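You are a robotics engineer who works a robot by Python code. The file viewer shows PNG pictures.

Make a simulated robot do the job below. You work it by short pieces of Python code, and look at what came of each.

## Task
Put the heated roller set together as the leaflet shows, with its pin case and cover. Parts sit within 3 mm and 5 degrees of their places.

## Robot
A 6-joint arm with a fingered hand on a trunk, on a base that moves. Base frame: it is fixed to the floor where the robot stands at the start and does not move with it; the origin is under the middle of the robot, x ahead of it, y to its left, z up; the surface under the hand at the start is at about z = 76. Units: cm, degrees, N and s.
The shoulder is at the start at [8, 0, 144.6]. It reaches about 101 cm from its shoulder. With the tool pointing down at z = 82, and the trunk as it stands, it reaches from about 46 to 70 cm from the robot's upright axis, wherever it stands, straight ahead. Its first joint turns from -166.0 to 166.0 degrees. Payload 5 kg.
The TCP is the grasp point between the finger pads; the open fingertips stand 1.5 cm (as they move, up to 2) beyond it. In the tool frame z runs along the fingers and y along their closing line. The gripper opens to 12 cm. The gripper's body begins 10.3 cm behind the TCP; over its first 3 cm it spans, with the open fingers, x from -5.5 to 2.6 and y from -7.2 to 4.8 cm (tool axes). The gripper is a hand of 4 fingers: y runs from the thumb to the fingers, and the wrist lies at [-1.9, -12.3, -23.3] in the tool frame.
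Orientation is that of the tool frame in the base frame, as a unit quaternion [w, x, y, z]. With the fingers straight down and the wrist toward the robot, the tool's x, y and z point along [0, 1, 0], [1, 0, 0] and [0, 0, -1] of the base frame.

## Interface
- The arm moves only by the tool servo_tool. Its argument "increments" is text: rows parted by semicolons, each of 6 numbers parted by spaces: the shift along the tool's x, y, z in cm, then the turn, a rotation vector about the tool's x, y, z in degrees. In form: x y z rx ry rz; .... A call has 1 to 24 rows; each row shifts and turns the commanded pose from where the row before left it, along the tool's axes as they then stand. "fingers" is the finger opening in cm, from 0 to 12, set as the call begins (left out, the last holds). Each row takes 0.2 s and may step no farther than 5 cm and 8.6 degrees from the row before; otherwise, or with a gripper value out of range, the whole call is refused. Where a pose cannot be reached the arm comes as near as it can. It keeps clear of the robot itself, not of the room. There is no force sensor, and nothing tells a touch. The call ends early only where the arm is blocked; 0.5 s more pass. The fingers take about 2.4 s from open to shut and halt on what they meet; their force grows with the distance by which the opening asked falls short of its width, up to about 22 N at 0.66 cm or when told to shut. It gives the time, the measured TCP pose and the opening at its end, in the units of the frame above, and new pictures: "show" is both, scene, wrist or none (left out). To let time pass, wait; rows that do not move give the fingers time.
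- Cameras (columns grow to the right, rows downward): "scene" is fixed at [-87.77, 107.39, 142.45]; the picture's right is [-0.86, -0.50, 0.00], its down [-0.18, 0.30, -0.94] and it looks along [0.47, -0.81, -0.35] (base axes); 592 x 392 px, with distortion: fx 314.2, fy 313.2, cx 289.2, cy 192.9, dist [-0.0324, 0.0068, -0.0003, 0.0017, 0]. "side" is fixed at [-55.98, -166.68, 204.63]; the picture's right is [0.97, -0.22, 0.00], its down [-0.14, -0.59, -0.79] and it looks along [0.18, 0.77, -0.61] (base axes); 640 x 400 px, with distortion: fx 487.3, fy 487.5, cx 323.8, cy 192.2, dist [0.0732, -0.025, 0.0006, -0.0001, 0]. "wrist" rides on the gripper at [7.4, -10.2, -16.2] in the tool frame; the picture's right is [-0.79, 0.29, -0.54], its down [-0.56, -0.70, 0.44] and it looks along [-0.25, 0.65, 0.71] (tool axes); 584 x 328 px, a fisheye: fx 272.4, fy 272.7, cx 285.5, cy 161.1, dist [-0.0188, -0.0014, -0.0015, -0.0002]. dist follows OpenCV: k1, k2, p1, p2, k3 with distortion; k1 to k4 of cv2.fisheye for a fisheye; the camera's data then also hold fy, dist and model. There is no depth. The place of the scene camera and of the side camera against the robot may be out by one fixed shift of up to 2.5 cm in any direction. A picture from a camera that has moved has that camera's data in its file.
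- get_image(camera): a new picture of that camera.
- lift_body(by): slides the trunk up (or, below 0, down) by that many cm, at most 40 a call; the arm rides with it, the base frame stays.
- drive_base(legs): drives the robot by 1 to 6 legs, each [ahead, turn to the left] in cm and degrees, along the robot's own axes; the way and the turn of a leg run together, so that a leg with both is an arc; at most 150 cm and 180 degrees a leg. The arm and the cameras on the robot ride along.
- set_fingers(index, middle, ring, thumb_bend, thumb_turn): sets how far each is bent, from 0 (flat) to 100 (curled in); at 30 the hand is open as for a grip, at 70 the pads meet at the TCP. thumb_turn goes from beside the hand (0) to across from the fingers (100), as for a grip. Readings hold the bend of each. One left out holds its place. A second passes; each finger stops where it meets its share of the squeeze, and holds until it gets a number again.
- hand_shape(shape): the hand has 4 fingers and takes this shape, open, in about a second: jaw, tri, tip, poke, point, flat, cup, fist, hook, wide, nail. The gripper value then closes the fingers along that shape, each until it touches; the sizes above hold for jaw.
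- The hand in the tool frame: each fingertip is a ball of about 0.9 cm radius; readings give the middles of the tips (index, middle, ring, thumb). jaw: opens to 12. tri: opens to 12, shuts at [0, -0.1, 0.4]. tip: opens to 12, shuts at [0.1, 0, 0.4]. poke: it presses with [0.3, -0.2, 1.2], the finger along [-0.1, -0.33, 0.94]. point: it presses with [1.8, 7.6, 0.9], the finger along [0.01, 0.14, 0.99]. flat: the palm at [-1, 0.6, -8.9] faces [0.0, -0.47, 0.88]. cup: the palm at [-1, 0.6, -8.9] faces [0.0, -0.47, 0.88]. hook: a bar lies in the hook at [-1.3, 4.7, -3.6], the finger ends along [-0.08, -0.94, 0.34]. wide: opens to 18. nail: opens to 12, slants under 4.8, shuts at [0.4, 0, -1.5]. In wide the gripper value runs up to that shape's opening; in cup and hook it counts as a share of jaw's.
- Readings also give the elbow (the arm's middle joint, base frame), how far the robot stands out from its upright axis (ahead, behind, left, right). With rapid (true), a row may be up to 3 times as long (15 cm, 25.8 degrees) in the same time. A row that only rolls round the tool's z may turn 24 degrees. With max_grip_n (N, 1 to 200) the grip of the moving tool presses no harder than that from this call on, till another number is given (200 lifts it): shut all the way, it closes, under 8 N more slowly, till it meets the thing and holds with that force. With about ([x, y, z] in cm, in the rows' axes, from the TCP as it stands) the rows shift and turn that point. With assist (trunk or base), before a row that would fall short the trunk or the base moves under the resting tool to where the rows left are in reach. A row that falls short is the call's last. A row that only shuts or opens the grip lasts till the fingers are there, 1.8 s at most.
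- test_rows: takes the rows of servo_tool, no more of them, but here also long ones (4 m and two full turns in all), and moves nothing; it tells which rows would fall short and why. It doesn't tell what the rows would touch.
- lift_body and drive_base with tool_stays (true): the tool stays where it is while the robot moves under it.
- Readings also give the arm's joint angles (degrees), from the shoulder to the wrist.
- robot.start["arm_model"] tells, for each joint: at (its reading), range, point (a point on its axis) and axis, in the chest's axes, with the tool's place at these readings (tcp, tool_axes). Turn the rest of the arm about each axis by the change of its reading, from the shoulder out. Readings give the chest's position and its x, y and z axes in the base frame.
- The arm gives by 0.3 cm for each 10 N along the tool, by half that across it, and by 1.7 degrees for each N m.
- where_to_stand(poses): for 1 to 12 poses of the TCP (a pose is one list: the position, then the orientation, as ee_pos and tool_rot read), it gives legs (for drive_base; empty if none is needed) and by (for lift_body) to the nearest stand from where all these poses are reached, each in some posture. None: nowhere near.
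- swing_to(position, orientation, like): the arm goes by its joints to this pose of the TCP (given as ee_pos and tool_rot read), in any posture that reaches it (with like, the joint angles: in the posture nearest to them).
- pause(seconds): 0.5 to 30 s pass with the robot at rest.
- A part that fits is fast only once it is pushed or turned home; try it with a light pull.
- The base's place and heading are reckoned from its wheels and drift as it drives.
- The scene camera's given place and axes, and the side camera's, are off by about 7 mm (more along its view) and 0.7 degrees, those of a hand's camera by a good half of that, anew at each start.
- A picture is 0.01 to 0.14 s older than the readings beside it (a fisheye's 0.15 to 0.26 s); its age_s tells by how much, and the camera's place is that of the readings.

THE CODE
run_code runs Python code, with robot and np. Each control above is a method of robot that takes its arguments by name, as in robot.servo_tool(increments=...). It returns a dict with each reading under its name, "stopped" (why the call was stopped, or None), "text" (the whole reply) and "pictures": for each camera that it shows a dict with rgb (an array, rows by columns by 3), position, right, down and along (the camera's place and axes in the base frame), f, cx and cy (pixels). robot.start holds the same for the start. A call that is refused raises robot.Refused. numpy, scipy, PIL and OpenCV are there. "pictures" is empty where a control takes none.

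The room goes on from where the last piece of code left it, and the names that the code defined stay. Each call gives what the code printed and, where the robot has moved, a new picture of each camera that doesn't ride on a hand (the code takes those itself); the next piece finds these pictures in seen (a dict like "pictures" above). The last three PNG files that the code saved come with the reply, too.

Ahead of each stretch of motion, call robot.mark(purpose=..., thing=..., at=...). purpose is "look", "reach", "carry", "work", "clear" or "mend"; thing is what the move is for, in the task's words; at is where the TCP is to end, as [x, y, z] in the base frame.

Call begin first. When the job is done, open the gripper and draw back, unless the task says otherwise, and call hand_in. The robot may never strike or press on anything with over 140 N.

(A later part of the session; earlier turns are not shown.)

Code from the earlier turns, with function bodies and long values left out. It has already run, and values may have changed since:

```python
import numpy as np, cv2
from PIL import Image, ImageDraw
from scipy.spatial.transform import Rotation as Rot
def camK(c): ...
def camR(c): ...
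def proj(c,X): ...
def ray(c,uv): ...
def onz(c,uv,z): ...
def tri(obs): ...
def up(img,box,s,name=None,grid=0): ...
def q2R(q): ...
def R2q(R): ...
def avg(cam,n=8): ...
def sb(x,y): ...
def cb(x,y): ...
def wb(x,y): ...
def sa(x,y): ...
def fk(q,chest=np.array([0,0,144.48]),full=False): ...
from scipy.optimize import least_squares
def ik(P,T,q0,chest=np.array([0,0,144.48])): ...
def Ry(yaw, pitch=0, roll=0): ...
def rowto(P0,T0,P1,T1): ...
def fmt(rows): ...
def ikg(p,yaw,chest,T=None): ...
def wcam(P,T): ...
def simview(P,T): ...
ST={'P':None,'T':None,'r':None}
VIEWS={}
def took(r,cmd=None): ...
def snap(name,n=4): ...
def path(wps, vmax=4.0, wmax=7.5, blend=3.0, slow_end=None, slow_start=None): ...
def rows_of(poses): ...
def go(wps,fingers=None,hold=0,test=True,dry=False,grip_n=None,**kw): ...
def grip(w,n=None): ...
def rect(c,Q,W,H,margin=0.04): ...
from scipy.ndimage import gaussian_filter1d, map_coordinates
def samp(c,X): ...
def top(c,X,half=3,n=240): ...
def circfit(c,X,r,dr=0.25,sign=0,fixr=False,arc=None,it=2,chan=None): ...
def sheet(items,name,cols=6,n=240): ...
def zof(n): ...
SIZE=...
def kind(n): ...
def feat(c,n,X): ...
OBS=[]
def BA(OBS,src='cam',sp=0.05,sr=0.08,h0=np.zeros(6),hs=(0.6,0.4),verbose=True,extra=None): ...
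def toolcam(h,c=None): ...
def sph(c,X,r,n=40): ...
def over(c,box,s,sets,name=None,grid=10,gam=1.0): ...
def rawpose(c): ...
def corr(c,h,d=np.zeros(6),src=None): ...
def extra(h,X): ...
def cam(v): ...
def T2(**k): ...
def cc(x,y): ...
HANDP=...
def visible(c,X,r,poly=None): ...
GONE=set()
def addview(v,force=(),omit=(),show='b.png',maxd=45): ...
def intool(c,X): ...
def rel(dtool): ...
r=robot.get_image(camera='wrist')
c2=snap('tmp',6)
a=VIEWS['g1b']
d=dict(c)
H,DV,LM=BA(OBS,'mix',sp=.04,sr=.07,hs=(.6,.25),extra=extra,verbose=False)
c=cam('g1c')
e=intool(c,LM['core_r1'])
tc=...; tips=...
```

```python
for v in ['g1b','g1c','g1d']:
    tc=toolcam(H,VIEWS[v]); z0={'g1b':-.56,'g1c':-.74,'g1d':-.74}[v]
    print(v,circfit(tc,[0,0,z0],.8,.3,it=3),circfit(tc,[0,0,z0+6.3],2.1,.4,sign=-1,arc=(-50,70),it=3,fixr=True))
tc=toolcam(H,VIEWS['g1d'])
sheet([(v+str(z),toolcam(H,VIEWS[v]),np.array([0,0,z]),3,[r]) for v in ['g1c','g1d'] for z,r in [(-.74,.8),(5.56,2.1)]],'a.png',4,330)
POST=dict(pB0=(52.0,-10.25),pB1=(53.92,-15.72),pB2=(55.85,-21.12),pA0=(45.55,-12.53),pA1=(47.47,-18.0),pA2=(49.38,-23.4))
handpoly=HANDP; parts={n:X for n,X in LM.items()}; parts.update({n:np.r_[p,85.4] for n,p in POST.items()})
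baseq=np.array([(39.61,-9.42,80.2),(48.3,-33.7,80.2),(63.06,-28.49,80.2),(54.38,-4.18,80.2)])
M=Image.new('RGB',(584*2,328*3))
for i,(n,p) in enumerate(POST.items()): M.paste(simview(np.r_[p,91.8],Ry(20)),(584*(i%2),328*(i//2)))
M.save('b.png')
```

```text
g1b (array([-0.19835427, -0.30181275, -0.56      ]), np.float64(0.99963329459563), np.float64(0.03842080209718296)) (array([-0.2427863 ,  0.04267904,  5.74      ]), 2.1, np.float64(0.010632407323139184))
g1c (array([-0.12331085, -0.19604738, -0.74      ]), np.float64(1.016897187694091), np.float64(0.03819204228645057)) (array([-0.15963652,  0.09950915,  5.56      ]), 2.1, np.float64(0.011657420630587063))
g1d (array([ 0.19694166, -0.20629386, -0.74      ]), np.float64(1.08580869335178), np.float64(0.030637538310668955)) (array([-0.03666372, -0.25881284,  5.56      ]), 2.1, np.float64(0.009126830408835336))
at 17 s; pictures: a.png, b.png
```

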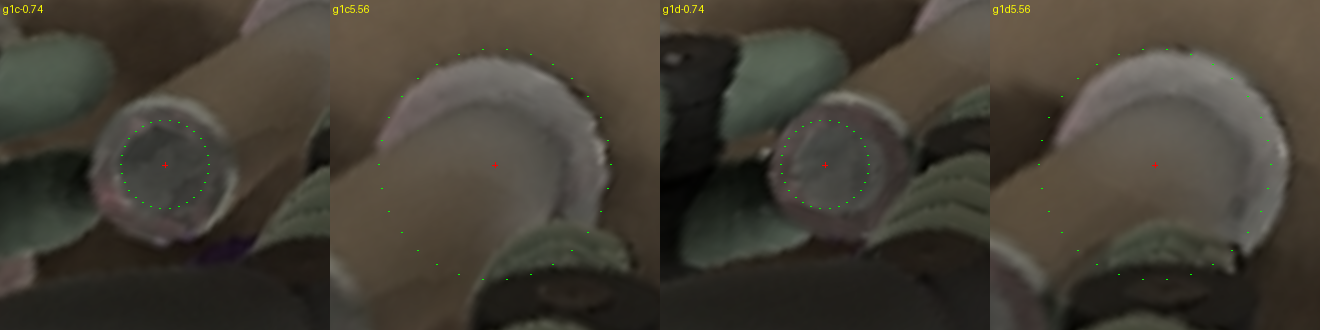

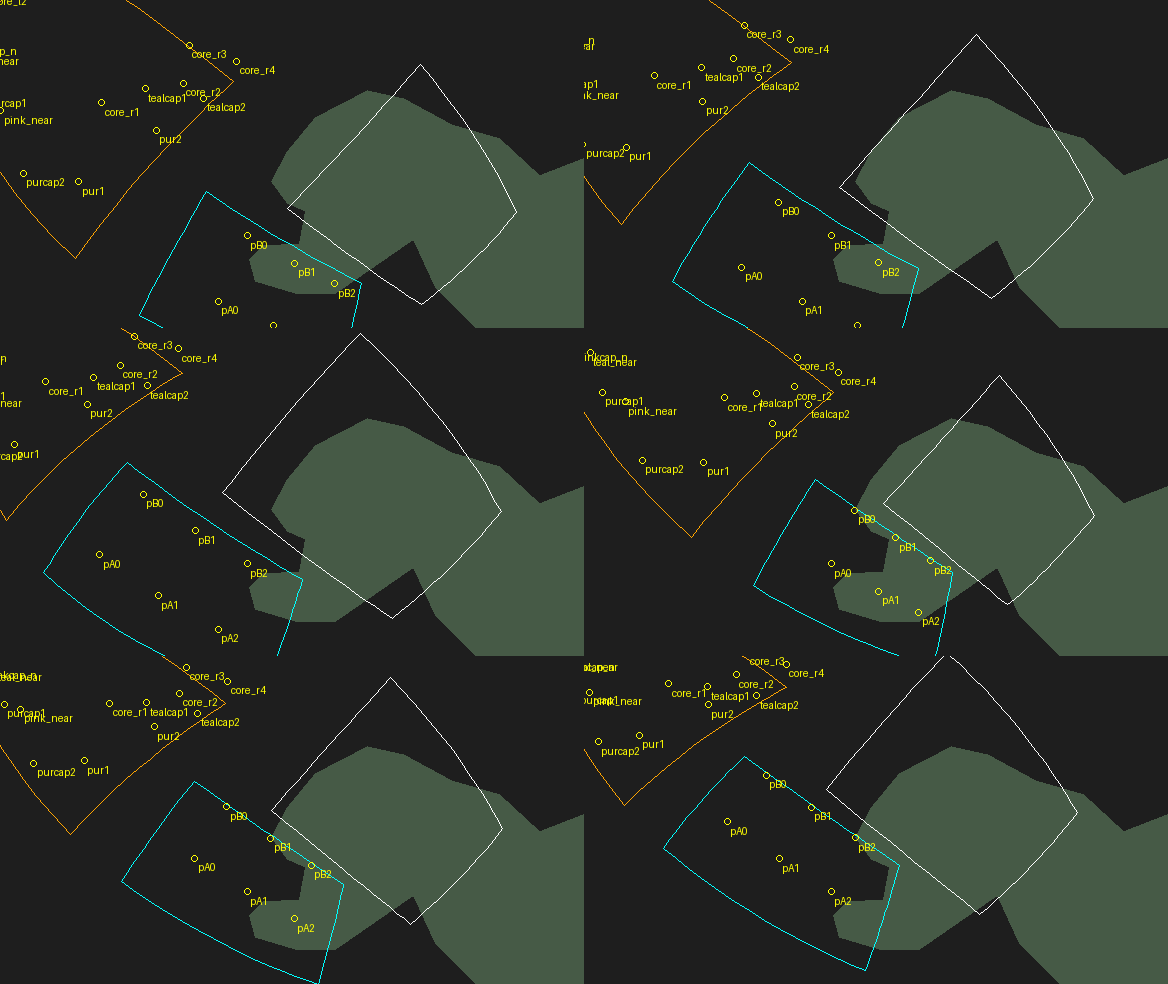

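```python
GONE.add('core_r1')
robot.mark(purpose='carry',thing='thick core onto the rear thick post',at=[52.0,-10.2,86.6])
P=ST['P']
go([(np.r_[P[:2],92.0],ST['T']),((51.9,-10.1,96.5),Ry(20))],hold=1,slow_start=(0.8,0.8))
c=snap('p1a',8); up(c['rgb'],(0,0,584,328),2.5,'a.png'); print(ST['r']['fingertips'])
addview('p1a',show='c.png')
H,DV,LM=BA(OBS,'mix',sp=.04,sr=.07,hs=(.6,.25),extra=extra,verbose=False)
over(cam('p1a'),(160,170,330,328),8,[],'b.png',gam=.7)
```

```text
t=19.2 pos [ 51.86 -10.1   96.25] err [-0.04  0.   -0.25] [ 0.07  0.09 -0.05] grip 1.79 stopped None
[[1.26, 1.64, 0.55], [-1.21, 1.57, 0.53], [-3.27, -0.52, -7.77], [0.16, -2.11, 0.3]]
mix cost 40.1 n 59 h [-0.19  0.11  0.66  0.21  0.03 -0.17] sd [0.09 0.07 0.07 0.08 0.13 0.14]
at 19 s; pictures: scene, side, a.png, c.png, b.png
```

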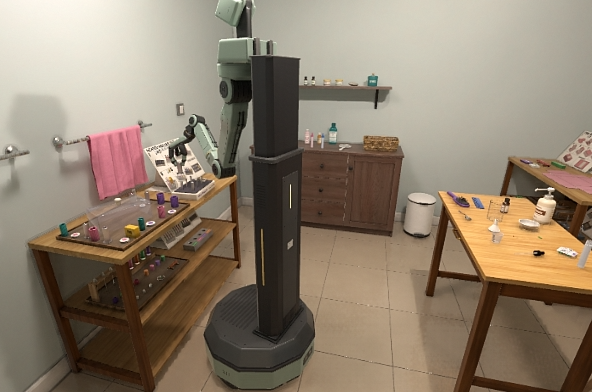

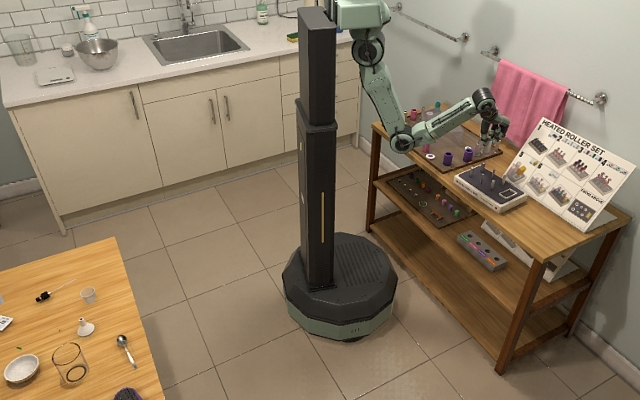

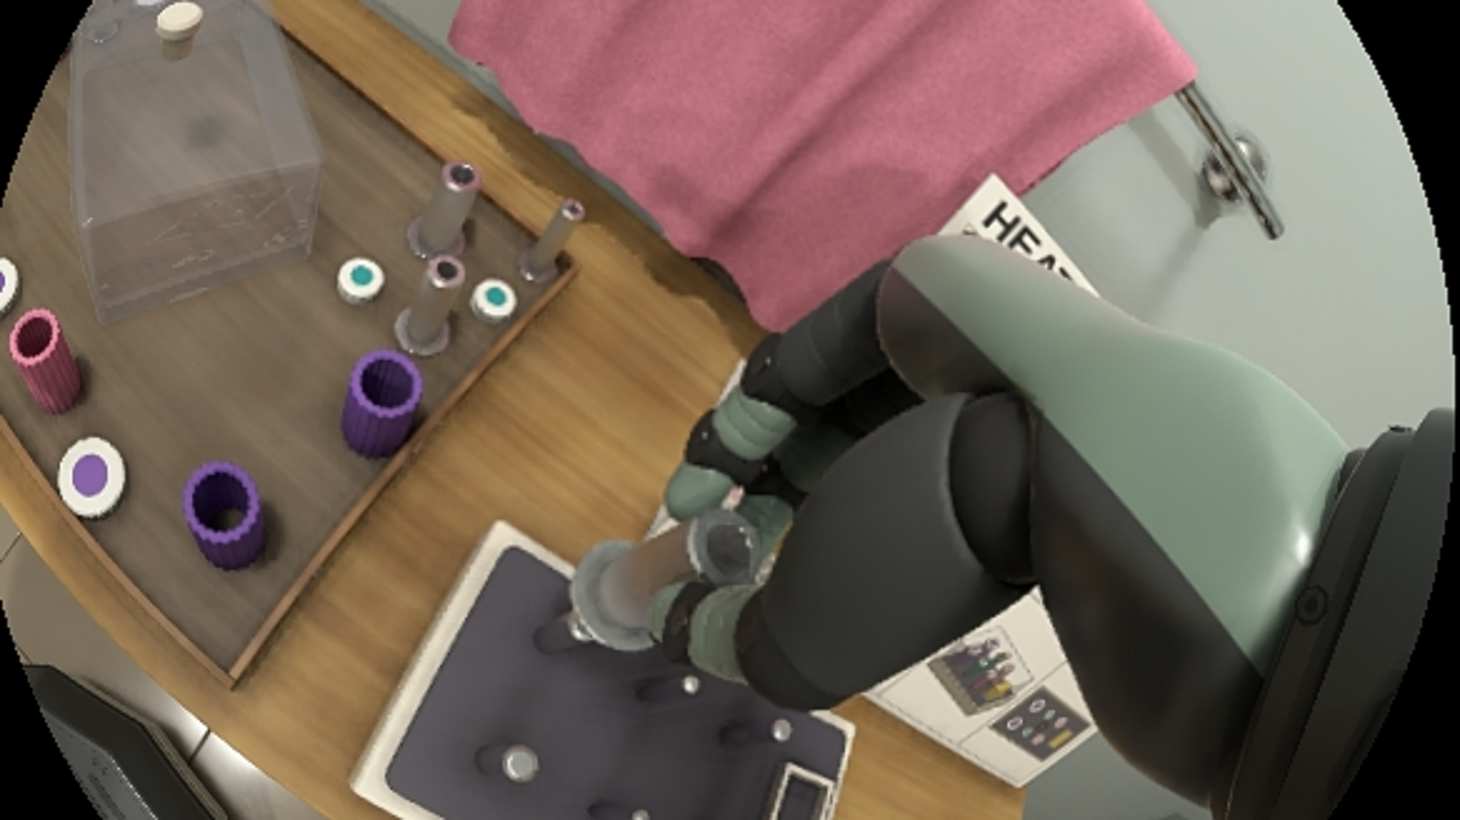

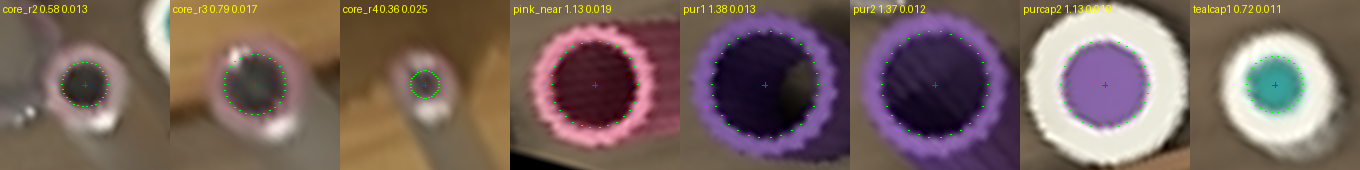

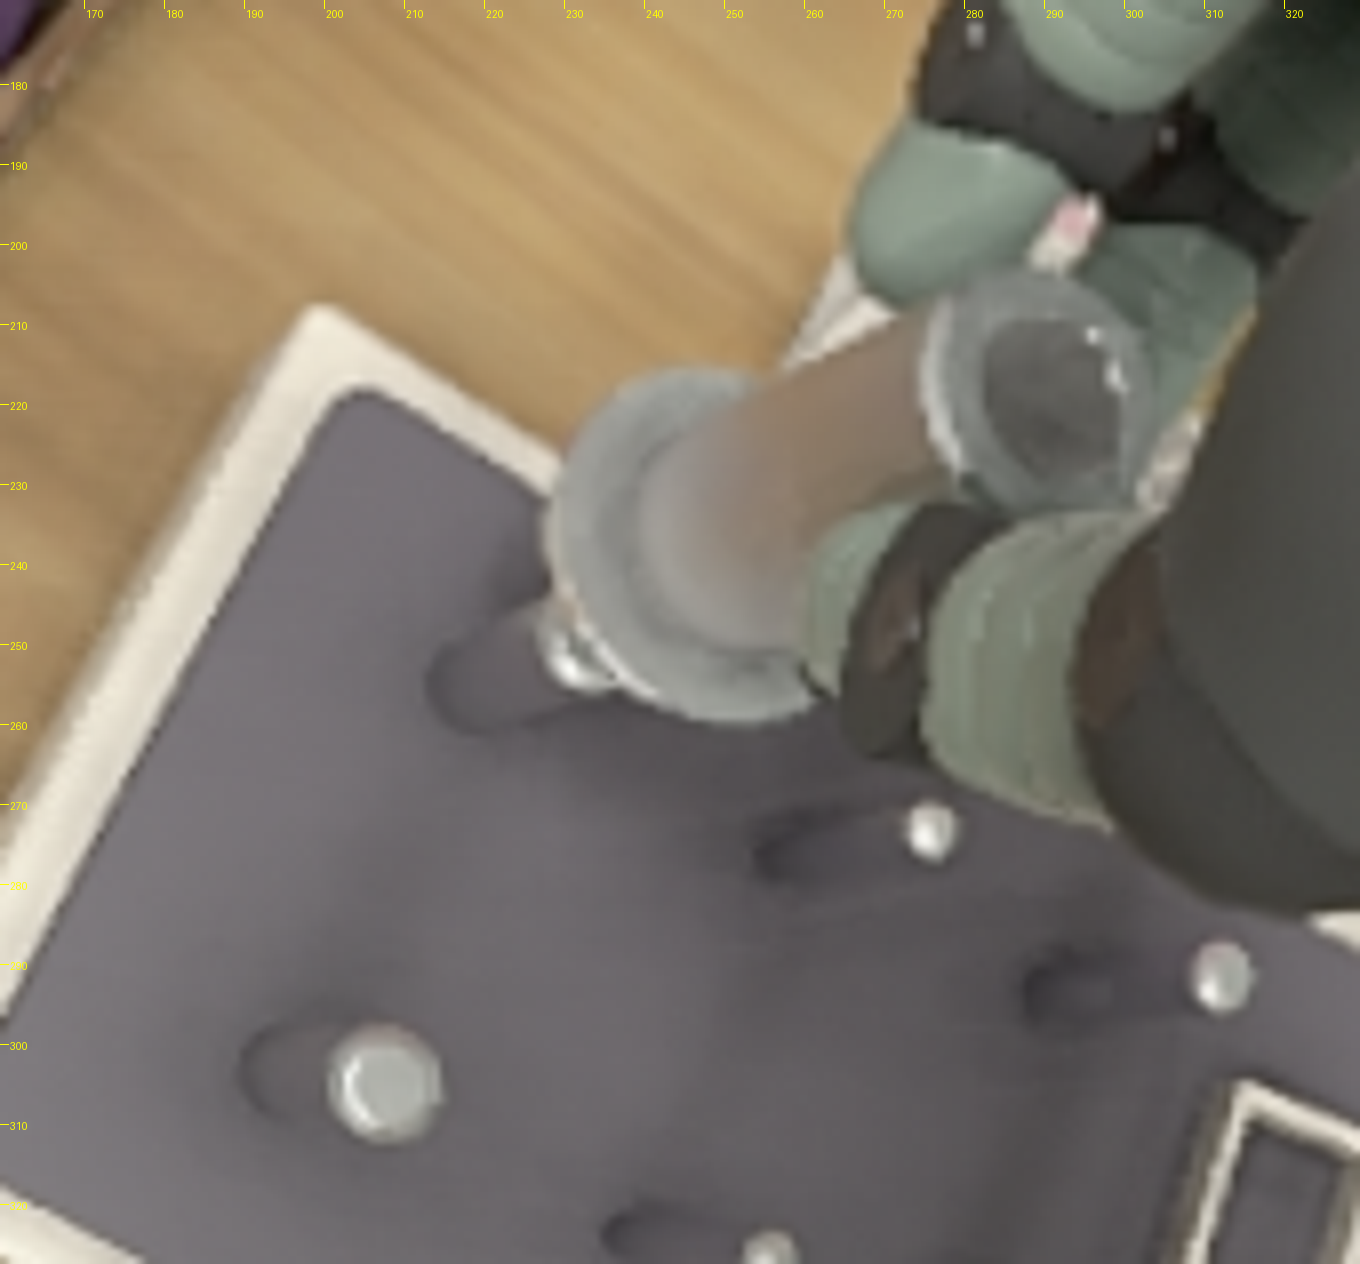

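```python
src8=r'''
def edgefind(c,X,Xn,w=2.5,sign=0,prior=1.5,minmag=4):
    # X: points on the curve; Xn: points displaced outward; returns pixel of strongest edge along the image normal
    U=proj(c,X); N=proj(c,Xn)-U
    if len(U)>2:
        Tg=np.gradient(U,axis=0); Nn=np.c_[Tg[:,1],-Tg[:,0]]; N=Nn*np.sign((Nn*N).sum(1))[:,None]
    N/=np.linalg.norm(N,axis=1)[:,None]+1e-9
    s=np.linspace(-w,w,int(w*10)+1); Q=U[:,None,:]+N[:,None,:]*s[None,:,None]
    I=np.stack([map_coordinates(c['rgb'][...,k],[Q[...,1].ravel(),Q[...,0].ravel()],order=3,mode='nearest') for k in range(3)],-1).reshape(len(U),len(s),3)
    g=np.gradient(gaussian_filter1d(I,1.5,axis=1),s,axis=1)
    m=np.linalg.norm(g,axis=2)/np.sqrt(3) if np.isscalar(sign) and sign==0 else (sign*g.mean(2) if np.isscalar(sign) else g@np.array(sign,float))
    mw=m*np.exp(-0.5*(s/(prior*w))**2)
    j0=mw.argmax(1); j=np.clip(j0,1,len(s)-2); ii=np.arange(len(U)); a,b,cc=m[ii,j-1],m[ii,j],m[ii,j+1]
    t=s[j]+np.clip(0.5*(a-cc)/np.minimum(a-2*b+cc,-1e-6),-1,1)*(s[1]-s[0])
    ok=(j0==j)&(b>minmag)&(U[:,0]>3)&(U[:,0]<580)&(U[:,1]>3)&(U[:,1]<324)&(np.hypot(U[:,0]-285.5,U[:,1]-161.1)<288)
    return U+N*t[:,None],N,b,ok,t
# base: B=[x,y,yaw]; local a (away from robot), b (left)
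def bw(B,ab):
    ab=np.atleast_2d(np.array(ab,float)); t=np.radians(B[2]); c,s=np.cos(t),np.sin(t)
    return np.c_[B[0]+c*ab[:,0]-s*ab[:,1],B[1]+s*ab[:,0]+c*ab[:,1],ab[:,2]]
LINES={'pl':(1,+1,6.0,+1),'pr':(1,-1,6.0,+1),'pn':(0,-1,11,+1),'pf':(0,+1,11,+1),'wl':(1,+1,7.3,-1),'wr':(1,-1,7.3,-1),'wf':(0,+1,12.3,-1)}
def linepts(B,LP,k,t,out=0):
    ax,sg,half,_=LINES[k]; t=np.atleast_1d(t); ab=np.zeros((len(t),3)); ab[:,ax]=sg*(LP[k][0]+out); ab[:,1-ax]=t; ab[:,2]=LP[k][1]
    return bw(B,ab)
def postpos(B,G,n):
    return bw(B,[[G[0]+(G[1] if n[1]=='B' else -G[1]),G[2+int(n[2])],G[5]]])[0]
'''
exec(src8)
B=np.array([51.33,-18.95,19.5])
def bl(X):
    t=np.radians(B[2]); d=np.array(X)[:2]-B[:2]; return np.array([np.cos(t)*d[0]+np.sin(t)*d[1],-np.sin(t)*d[0]+np.cos(t)*d[1]])
for n,p in POST.items(): print(n,bl(p).round(2))
def topb(c,z,n=(1300,850),ha=9.2,hb=14):
    b,a=np.meshgrid(np.linspace(hb,-hb,n[0]),np.linspace(ha,-ha,n[1])); G=bw(B,np.c_[a.ravel(),b.ravel(),np.full(a.size,z)])
    uv=proj(c,G).reshape(n[1],n[0],2).astype(np.float32)
    im=Image.fromarray(np.clip(cv2.remap(c['rgb'].astype(np.float32),uv[...,0],uv[...,1],cv2.INTER_CUBIC),0,255).astype(np.uint8)); d=ImageDraw.Draw(im)
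    for x in range(-13,14):
        for y in range(-9,10): 
            px,py=(hb-x)/2/hb*(n[0]-1),(ha-y)/2/ha*(n[1]-1); d.rectangle([px-1,py-1,px,py],fill=(255,0,0) if x%5 or y%5 else (0,255,0))
    return im
topb(cam('vC'),80.6).save('a.png'); topb(cam('p1a'),80.6).save('b.png'); topb(cam('vB'),80.6).save('c.png')
```

```text
pB0 [3.54 7.98]
pB1 [3.52 2.18]
pB2 [ 3.54 -3.55]
pA0 [-3.31  7.98]
pA1 [-3.32  2.18]
pA2 [-3.32 -3.54]
at 19 s; pictures: a.png, b.png, c.png
```

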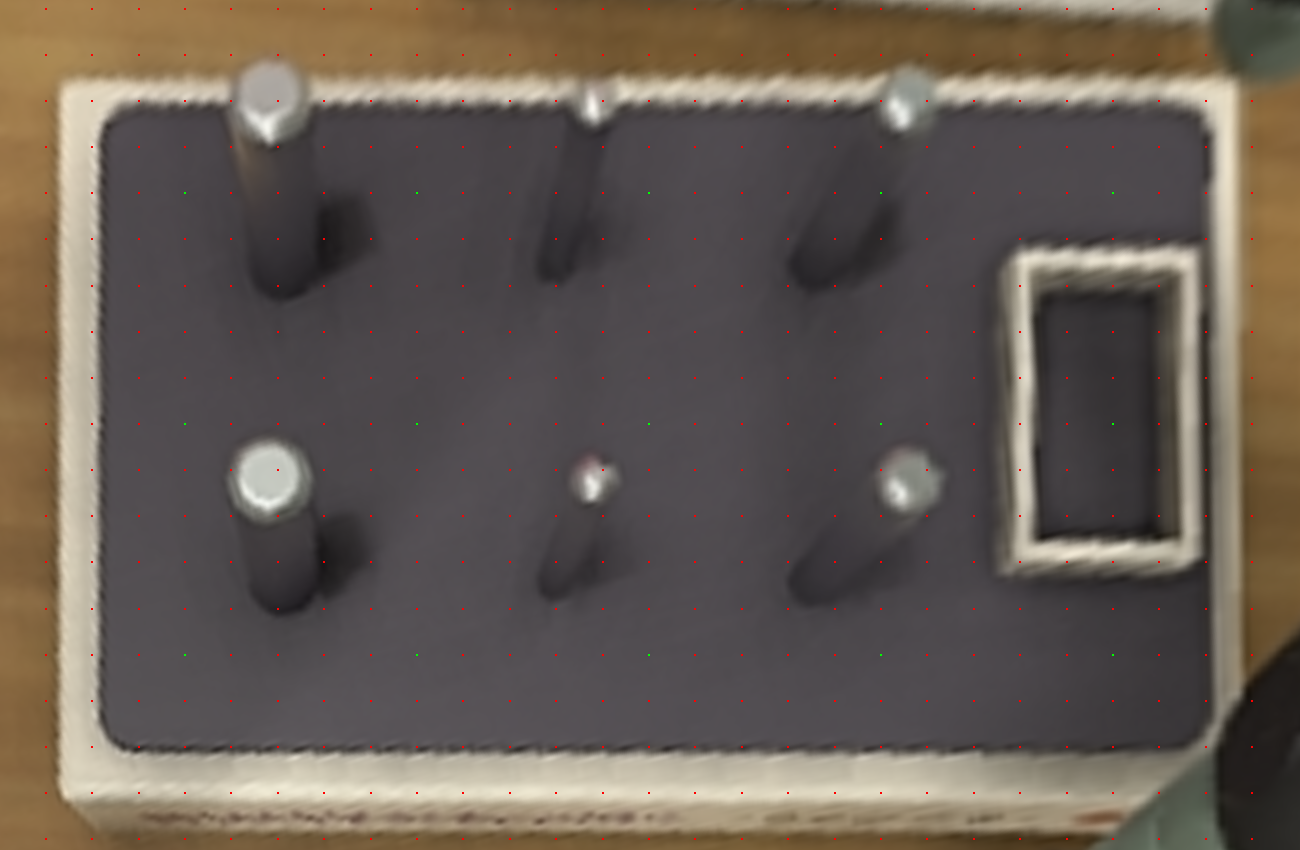

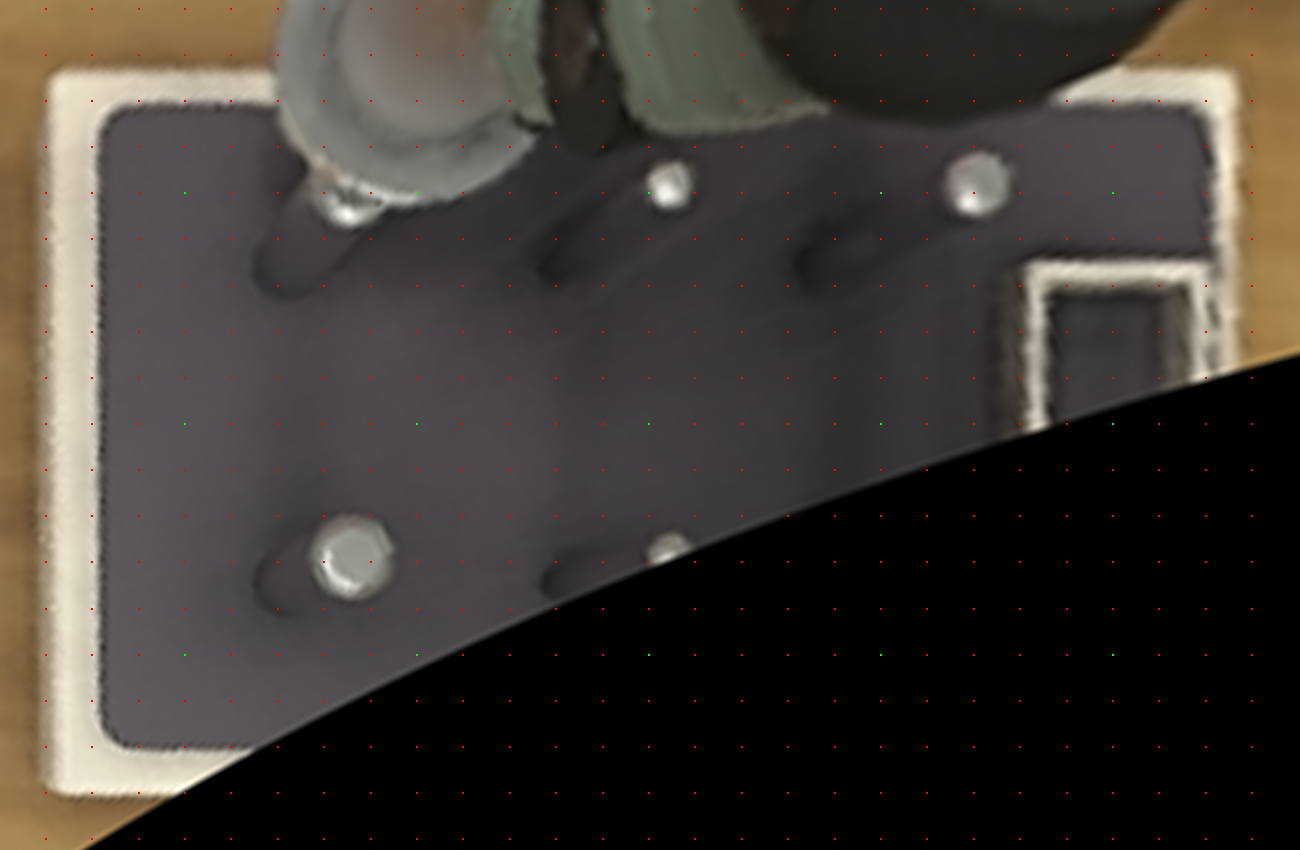

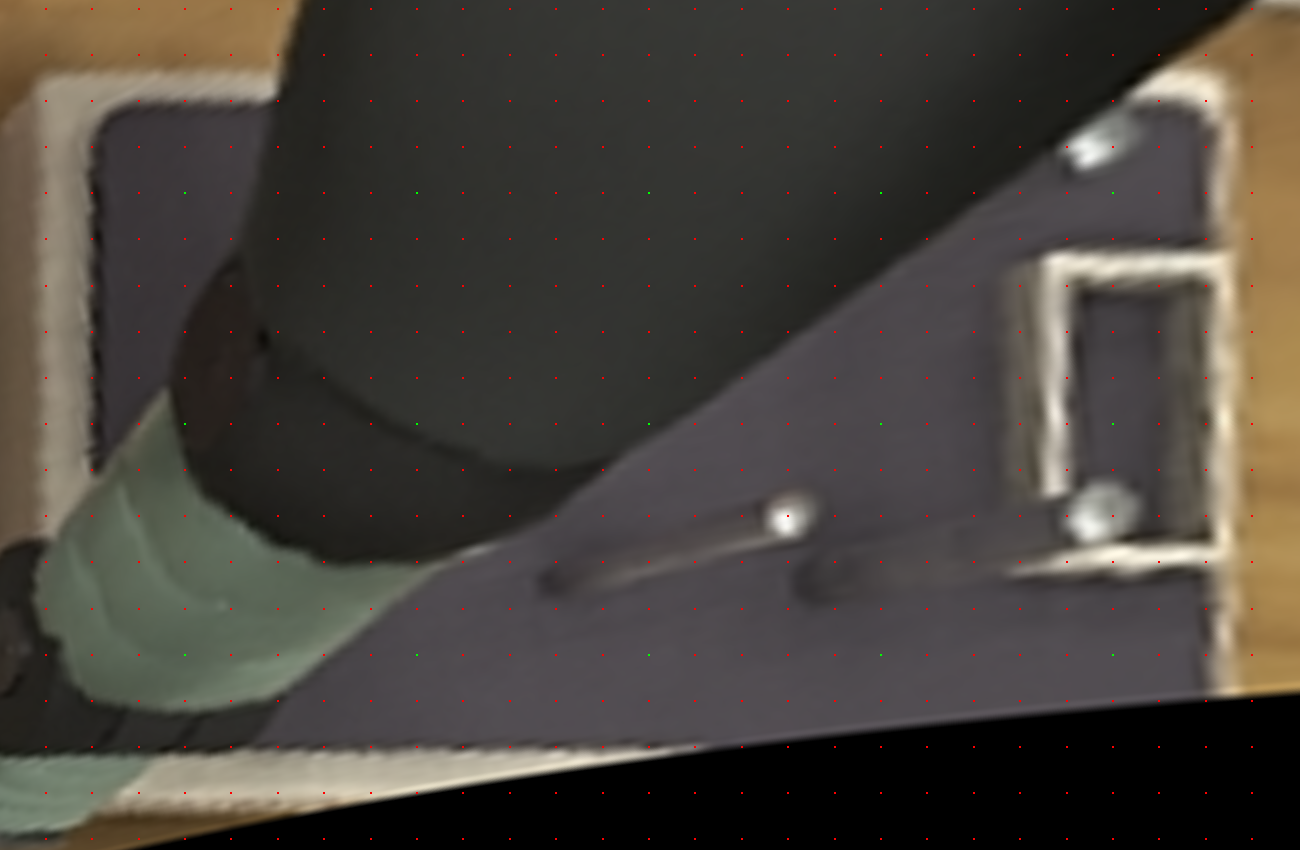

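```python
B=np.r_[bw(B,[[-0.05,-0.12,0]])[0,:2],19.5]
LP={'pl':[11.95,80.5],'pr':[11.95,80.55],'pn':[6.97,80.5],'pf':[6.97,80.55],'wl':[12.9,80.1],'wr':[12.9,80.1],'wf':[7.9,80.1]}
G=np.array([0,3.4,8.0,2.2,-3.5,85.3])
src9=r'''
LOBS={}
def heldpoly(c,held):
    if held is None: return None
    tc=toolcam(H); t=np.linspace(0,2*np.pi,24); L=[np.c_[r*np.cos(t),r*np.sin(t),0*t+z] for r,z in held]
    return cv2.convexHull(proj(tc,np.concatenate(L)).astype(np.float32))
def occl(c,U,extra=()):
    bad=np.zeros(len(U),bool)
    for poly in [HANDP]+[e for e in extra if e is not None]:
        bad|=np.array([cv2.pointPolygonTest(poly,(float(u[0]),float(u[1])),True)>-3.5 for u in U])
    return bad
STACK={n:(0.8,85.5) for n in POST}
def stackpolys(c):
    t=np.linspace(0,2*np.pi,16); out=[]
    for n,(r,zt) in STACK.items():
        p=postpos(B,G,n); L=[np.c_[p[0]+r*np.cos(t),p[1]+r*np.sin(t),0*t+z] for z in (80.5,zt)]
        out.append(cv2.convexHull(proj(c,np.concatenate(L)).astype(np.float32)))
    fr=bw(B,[[a,b,z] for a in(-3.4,3.4) for b in(-7.6,-11.5) for z in(80.5,FRAMEZ[0])]); out.append(cv2.convexHull(proj(c,fr).astype(np.float32)))
    return out
FRAMEZ=[81.5]
def addlines(v,held=None,extra=(),w=3,keys=None):
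    c=cam(v); ex=[heldpoly(c,held)]+stackpolys(c)+list(extra); L={}
    for k,(ax,sg,half,sgn) in LINES.items():
        if keys and k not in keys: continue
        if k=='wl' and bl(c['position'])[1]>10.5: continue
        t=np.linspace(-half,half,int(half*4))
        U,N,b,ok,tt=edgefind(c,linepts(B,LP,k,t),linepts(B,LP,k,t,.1),w=w,sign=sgn,minmag=10)
        ok&=~occl(c,U,ex)
        if ok.sum()>=4: L[k]=U[ok]
    LOBS[v]=L; return {k:len(u) for k,u in L.items()}
def lineres(c,B,LP,k,U):
    E=linepts(B,LP,k,[-10,10])-c['position']; n=np.cross(E[0],E[1]); n/=np.linalg.norm(n)
    return ray(c,U)@n*c['f']
POBS=[]
def BA2(verbose=True,sp=.04,sr=.07,views=None):
    global H,B,G
    vs=views or [v for v in VIEWS if any(o[0]==v for o in OBS) or v in LOBS]
    names=sorted(LM); groups=sorted({kind(n) for n in names}); ks=list(LINES)
    byv={v:[o for o in OBS if o[0]==v] for v in vs}
    z0=[LM[[n for n in names if kind(n)==g][0]][2] for g in groups]
    x0=np.r_[H,np.ravel([DV.get(v,np.zeros(6)) for v in vs]),z0,np.ravel([LM[n][:2] for n in names]),B,np.ravel([LP[k] for k in ks]),G]
    def un(x):
        k=6; d=x[k:k+6*len(vs)].reshape(-1,6); k+=6*len(vs); z=dict(zip(groups,x[k:k+len(groups)])); k+=len(groups)
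        xy=x[k:k+2*len(names)].reshape(-1,2); k+=2*len(names); b=x[k:k+3]; k+=3; lp=dict(zip(ks,x[k:k+2*len(ks)].reshape(-1,2))); k+=2*len(ks)
        return x[:6],dict(zip(vs,d)),{n:np.r_[xy[i],z[kind(n)]] for i,n in enumerate(names)},b,lp,x[k:]
    def f(x):
        h,d,X,b,lp,g=un(x); r=[h[:3]/.6,h[3:]/.25,extra(h,X)]
        r.append(np.array([lp['pl'][0]-lp['pr'][0],lp['pn'][0]-lp['pf'][0]])/.002)
        r.append(np.array([lp['pl'][1]-lp['pr'][1],lp['pn'][1]-lp['pf'][1],lp['pl'][1]-lp['pf'][1],lp['wl'][1]-lp['wr'][1],lp['wf'][1]-lp['wr'][1]])/.1)
        r.append(np.array([(X[n]-LM[n])[:2]/5 for n in names]).ravel())
        for v in vs:
            k=4 if v in('v0','v1') else 1
            r+=[d[v][:3]/sr/k,d[v][3:]/sp/k]; c=corr(VIEWS[v],h,d[v])
            if byv[v]: r.append(((proj(c,[X[o[1]] for o in byv[v]])-[o[2] for o in byv[v]])/np.array([o[3] for o in byv[v]])[:,None]).ravel())
            for k,U in LOBS.get(v,{}).items(): r.append(lineres(c,b,lp,k,U)/0.4)
            po=[o for o in POBS if o[0]==v]
            if po: r.append(((proj(c,[postpos(b,g,o[1]) for o in po])-[o[2] for o in po])/np.array([o[3] for o in po])[:,None]).ravel())
        return np.concatenate(r)
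    s=least_squares(f,x0,loss='soft_l1',f_scale=1.5,max_nfev=15,x_scale=0.1)
    h,d,X,b,lp,g=un(s.x); H=h.copy(); DV.update(d); LM.update(X); B=b.copy(); LP.update(lp); G=g.copy()
    sd=np.sqrt(np.diag(np.linalg.inv(s.jac.T@s.jac)))
    print('cost',round(s.cost,1),'H',H.round(2),'sd',sd[:6].round(2)); print('B',B.round(2),'G',G.round(2),sd[-6:].round(2)); print({k:lp[k].round(2).tolist() for k in ks},{g_:round(X[[n for n in names if kind(n)==g_][0]][2],2) for g_ in groups})
    if verbose:
        for v in vs:
            c=cam(v); print(' ',v,d[v].round(2),{k:round(float(np.mean(lineres(c,B,LP,k,U))),2) for k,U in LOBS.get(v,{}).items()},[(o[1],(proj(c,postpos(B,G,o[1]))[0]-o[2]).round(1).tolist()) for o in POBS if o[0]==v])
'''
exec(src9)
openthumb=np.array([wb(*p) for p in [(760,590),(840,720),(640,812),(595,800),(590,770),(640,685),(720,635)]],np.float32)
openfing=np.array([wb(*p) for p in [(720,385),(800,300),(900,400),(830,470),(770,440)]],np.float32)
print(addlines('vC',extra=[openthumb,openfing]),addlines('vB',extra=[openthumb,openfing]),addlines('vA',extra=[openthumb,openfing],keys=['pl','pf','wf']),addlines('p1a',held=[(2.4,5.9),(1.5,-1)]),addlines('g1a',keys=['pl','pf','wf']))
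items=[]
for v,ns in dict(vC=['pA0','pA1','pA2','pB0','pB2'],p1a=['pA0','pB1','pB2'],vB=['pA1','pA2']).items():
    c=cam(v)
    for n in ns:
        r0=[.38,.56,.73][SIZE[n]]
        X,r,e=circfit(c,postpos(B,G,n),r0,.25,sign=0,it=3); items.append(('%s %s %.2f %.3f'%(v,n,r,e),c,X,1.3,[r])); print(v,n,bl(X).round(2),round(r,2))
sheet(items,'a.png',5,280)
```

```text
{'pl': 24, 'pn': 36, 'pf': 25, 'wl': 29, 'wf': 30} {'pl': 7, 'pr': 5, 'pn': 13, 'wr': 7, 'wf': 6} {'pl': 11, 'pf': 37, 'wf': 49} {'pl': 24, 'pr': 4, 'pn': 4, 'pf': 5, 'wr': 5, 'wf': 7} {'pl': 4, 'pf': 22, 'wf': 33}
vC pA0 [-3.23  8.06] 0.56
vC pA1 [-3.46  2.26] 0.18
vC pA2 [-3.32 -3.5 ] 0.53
vC pB0 [3.57 7.97] 0.7
vC pB2 [ 3.66 -3.44] 0.55
p1a pA0 [-3.35  7.9 ] 0.75
p1a pB1 [3.52 2.05] 0.38
p1a pB2 [ 3.55 -3.62] 0.56
vB pA1 [-3.43  2.04] 0.21
vB pA2 [-3.31 -3.8 ] 0.6
at 19 s; pictures: a.png
```

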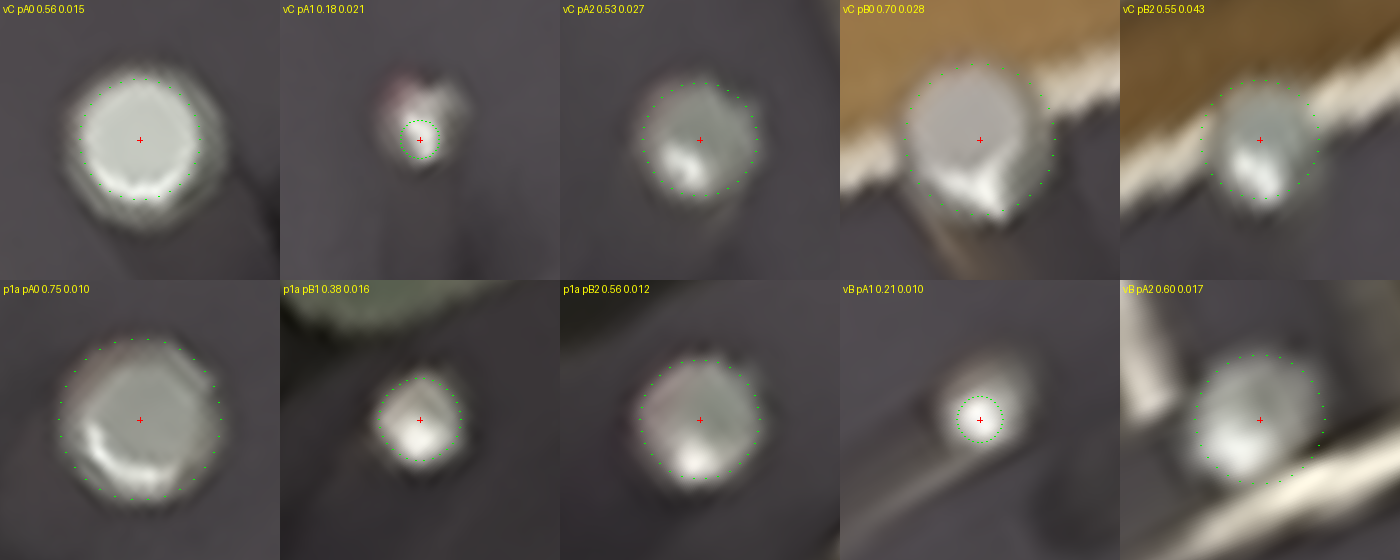

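```python
POBS.clear()
for (lab,c,X,_,rs) in items:
    v,n=lab.split()[:2]; r0=[.38,.56,.75][SIZE[n]]; sg=0.25
    if (v,n)==('vC','pA0'): X,r,e=circfit(c,X+[-0.03,-0.02,0],.75,.1,sign=-1,it=2); print(r,e)
    if (v,n)==('vC','pA1'): X=X+[0.15,-0.02,0]; sg=.4
    if (v,n)==('vB','pA1'): X=X+[0.12,-0.05,0]; sg=.5
    if (v,n) in(('vC','pB2'),('vB','pA2')): sg=.5
    POBS.append((v,n,proj(c,X)[0],sg))
import time; t=time.time(); BA2(); print(time.time()-t)
for n in POST: print(n,postpos(B,G,n).round(2))
tc=toolcam(H,VIEWS['p1a'])
over(tc,(215,190,315,275),14,[],'a.png',gam=.8)
```

```text
0.7225431866652924 0.016299205545124262
cost 78.1 H [-0.16  0.13  0.63  0.19  0.14 -0.1 ] sd [0.08 0.07 0.07 0.08 0.13 0.13]
B [ 51.46 -19.17  19.56] G [ 0.02  3.43  8.11  2.31 -3.32 85.4 ] [0.04 0.02 0.06 0.06 0.07 0.16]
{'pl': [12.16, 80.24], 'pr': [12.16, 80.24], 'pn': [7.03, 80.42], 'pf': [7.03, 80.53], 'wl': [13.05, 80.1], 'wr': [12.74, 80.1], 'wf': [7.96, 79.99]} {'cap': np.float64(77.86), 'core': np.float64(83.25), 'roller': np.float64(82.3)}
  v0 [-0.09  0.06 -0.03 -0.08 -0.03 -0.01] {} []
  v2 [ 0.05  0.01  0.06 -0.01  0.03 -0.01] {} []
  vA [-0.05 -0.01 -0.3  -0.01 -0.    0.01] {'pl': -0.08, 'pf': -0.01, 'wf': 0.01} []
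  vB [ 0.06  0.01 -0.06 -0.02 -0.1   0.01] {'pl': -0.14, 'pr': -0.0, 'pn': 0.03, 'wr': 0.19, 'wf': 0.04} [('pA1', [-0.0, -0.1]), ('pA2', [-0.2, -0.0])]
  vC [ 0.11  0.09  0.25 -0.03  0.01  0.01] {'pl': -0.06, 'pn': -0.02, 'pf': 0.08, 'wl': 0.0, 'wf': -0.03} [('pA0', [0.2, -0.3]), ('pA1', [0.1, 0.1]), ('pA2', [-0.1, 0.1]), ('pB0', [-0.3, -0.1]), ('pB2', [0.4, 0.8])]
  g1a [-0.18 -0.02 -0.01  0.04 -0.09 -0.1 ] {'pl': -0.03, 'pf': -0.06, 'wf': 0.03} []
  g1b [-0.05  0.01  0.03 -0.03 -0.03  0.01] {} []
  g1c [ 0.02 -0.09  0.01  0.05  0.05  0.09] {} []
  p1a [ 0.01 -0.04 -0.03  0.02  0.12 -0.03] {'pl': 0.1, 'pr': 0.01, 'pn': 0.13, 'pf': -0.06, 'wr': -0.15, 'wf': -0.06} [('pA0', [0.0, 0.2]), ('pB1', [-0.0, -0.1]), ('pB2', [-0.1, -0.0])]
14.876792669296265
pB0 [ 51.99 -10.38  85.4 ]
pB1 [ 53.93 -15.84  85.4 ]
pB2 [ 55.82 -21.15  85.4 ]
pA0 [ 45.54 -12.67  85.4 ]
pA1 [ 47.48 -18.13  85.4 ]
pA2 [ 49.36 -23.44  85.4 ]
at 19 s; pictures: a.png
```

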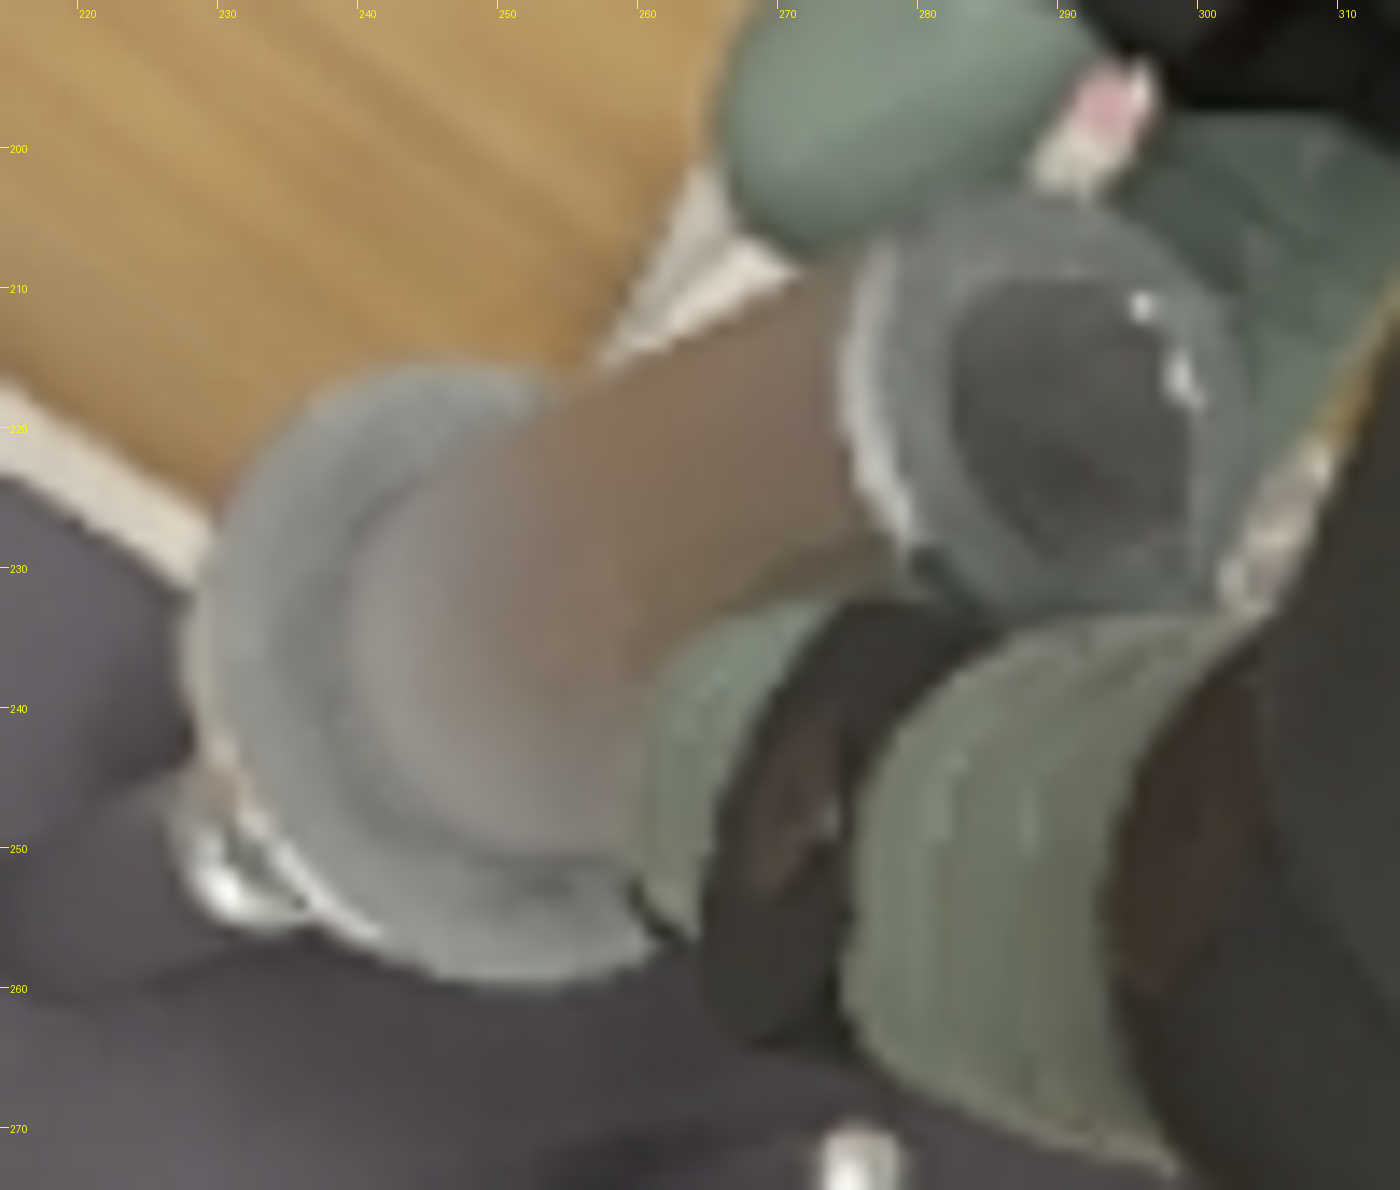

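```python
def azim(c,X): d=c['position']-X; return np.degrees(np.arctan2(d[1],d[0]))
ims=[]
for v,n,R in [('vB','core_r1',2.1),('vC','core_r1',2.1),('g1a','core_r1',2.1),('g1c','core_r1',2.1),('vA','core_l2',1.8),('v2','core_l2',1.8),('v2','core_l1',1.5),('v0','core_l1',1.5),('vA','core_l1',1.5),('p1a','core_r2',1.8),('p1a','core_r3',2.1)]:
    c=cam(v); X=np.r_[LM[n][:2],77.0]; a=azim(c,X)
    Y,r,e=circfit(c,X,R,.3,sign=-1,arc=(a-110,a+110),it=3)
    d=Y-c['position']; tt=((LM[n][:2]-c['position'][:2])@d[:2])/(d[:2]@d[:2]); Z=c['position']+tt*d
    print(v,n,'z',Z[2].round(2),'r',round(r*tt,2),'lat',np.linalg.norm(Z[:2]-LM[n][:2]).round(2),round(e,3),'tan',(np.linalg.norm(d[:2])/abs(d[2])).round(2))
    ims.append((v+n,c,Y,2.8,[r]))
for v,n,R in [('vB','pur1',1.8),('vC','pur1',1.8),('vC','pur2',1.8),('p1a','pur2',1.8),('vB','pink_near',1.5),('vA','pink_l',1.5),('vA','teal_near',1.2)]:
    c=cam(v); X=np.r_[LM[n][:2],76.7]; a=azim(c,X)
    Y,r,e=circfit(c,X,R,.3,sign=0,arc=(a-85,a+85),it=3)
    d=Y-c['position']; tt=((LM[n][:2]-c['position'][:2])@d[:2])/(d[:2]@d[:2]); Z=c['position']+tt*d
    print(v,n,'z',Z[2].round(2),'r',round(r*tt,2),'lat',np.linalg.norm(Z[:2]-LM[n][:2]).round(2),round(e,3),'tan',(np.linalg.norm(d[:2])/abs(d[2])).round(2))
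    ims.append((v+n,c,Y,2.8,[r]))
sheet(ims,'a.png',6,240)
for v in ['g1c']: print(intool(cam(v),LM['core_r1']))
```

```text
vB core_r1 z 77.01 r 2.09 lat 0.01 0.013 tan 0.54
vC core_r1 z 76.99 r 2.09 lat 0.02 0.018 tan 0.95
g1a core_r1 z 77.0 r 2.11 lat 0.03 0.015 tan 0.46
g1c core_r1 z 76.99 r 2.1 lat 0.01 0.018 tan 0.59
vA core_l2 z 76.96 r 1.78 lat 0.01 0.011 tan 0.53
v2 core_l2 z 77.1 r 1.8 lat 0.07 0.013 tan 0.35
v2 core_l1 z 77.0 r 1.46 lat 0.01 0.019 tan 0.48
v0 core_l1 z 76.83 r 1.44 lat 0.01 0.014 tan 0.28
vA core_l1 z 77.12 r 1.44 lat 0.02 0.013 tan 0.78
p1a core_r2 z 77.01 r 1.77 lat 0.04 0.024 tan 0.68
p1a core_r3 z 76.98 r 2.08 lat 0.01 0.019 tan 0.89
vB pur1 z 77.07 r 1.89 lat 0.03 0.015 tan 0.33
vC pur1 z 77.08 r 1.99 lat 0.09 0.014 tan 0.7
vC pur2 z 76.96 r 1.9 lat 0.03 0.03 tan 0.87
p1a pur2 z 77.22 r 2.01 lat 0.07 0.021 tan 0.48
vB pink_near z 76.79 r 1.55 lat 0.03 0.023 tan 0.4
vA pink_l z 76.79 r 1.56 lat 0.05 0.033 tan 0.67
vA teal_near z 77.0 r 1.22 lat 0.01 0.016 tan 0.21
[-0.20589266  0.2576981  -0.57916496]
at 19 s; pictures: a.png
```

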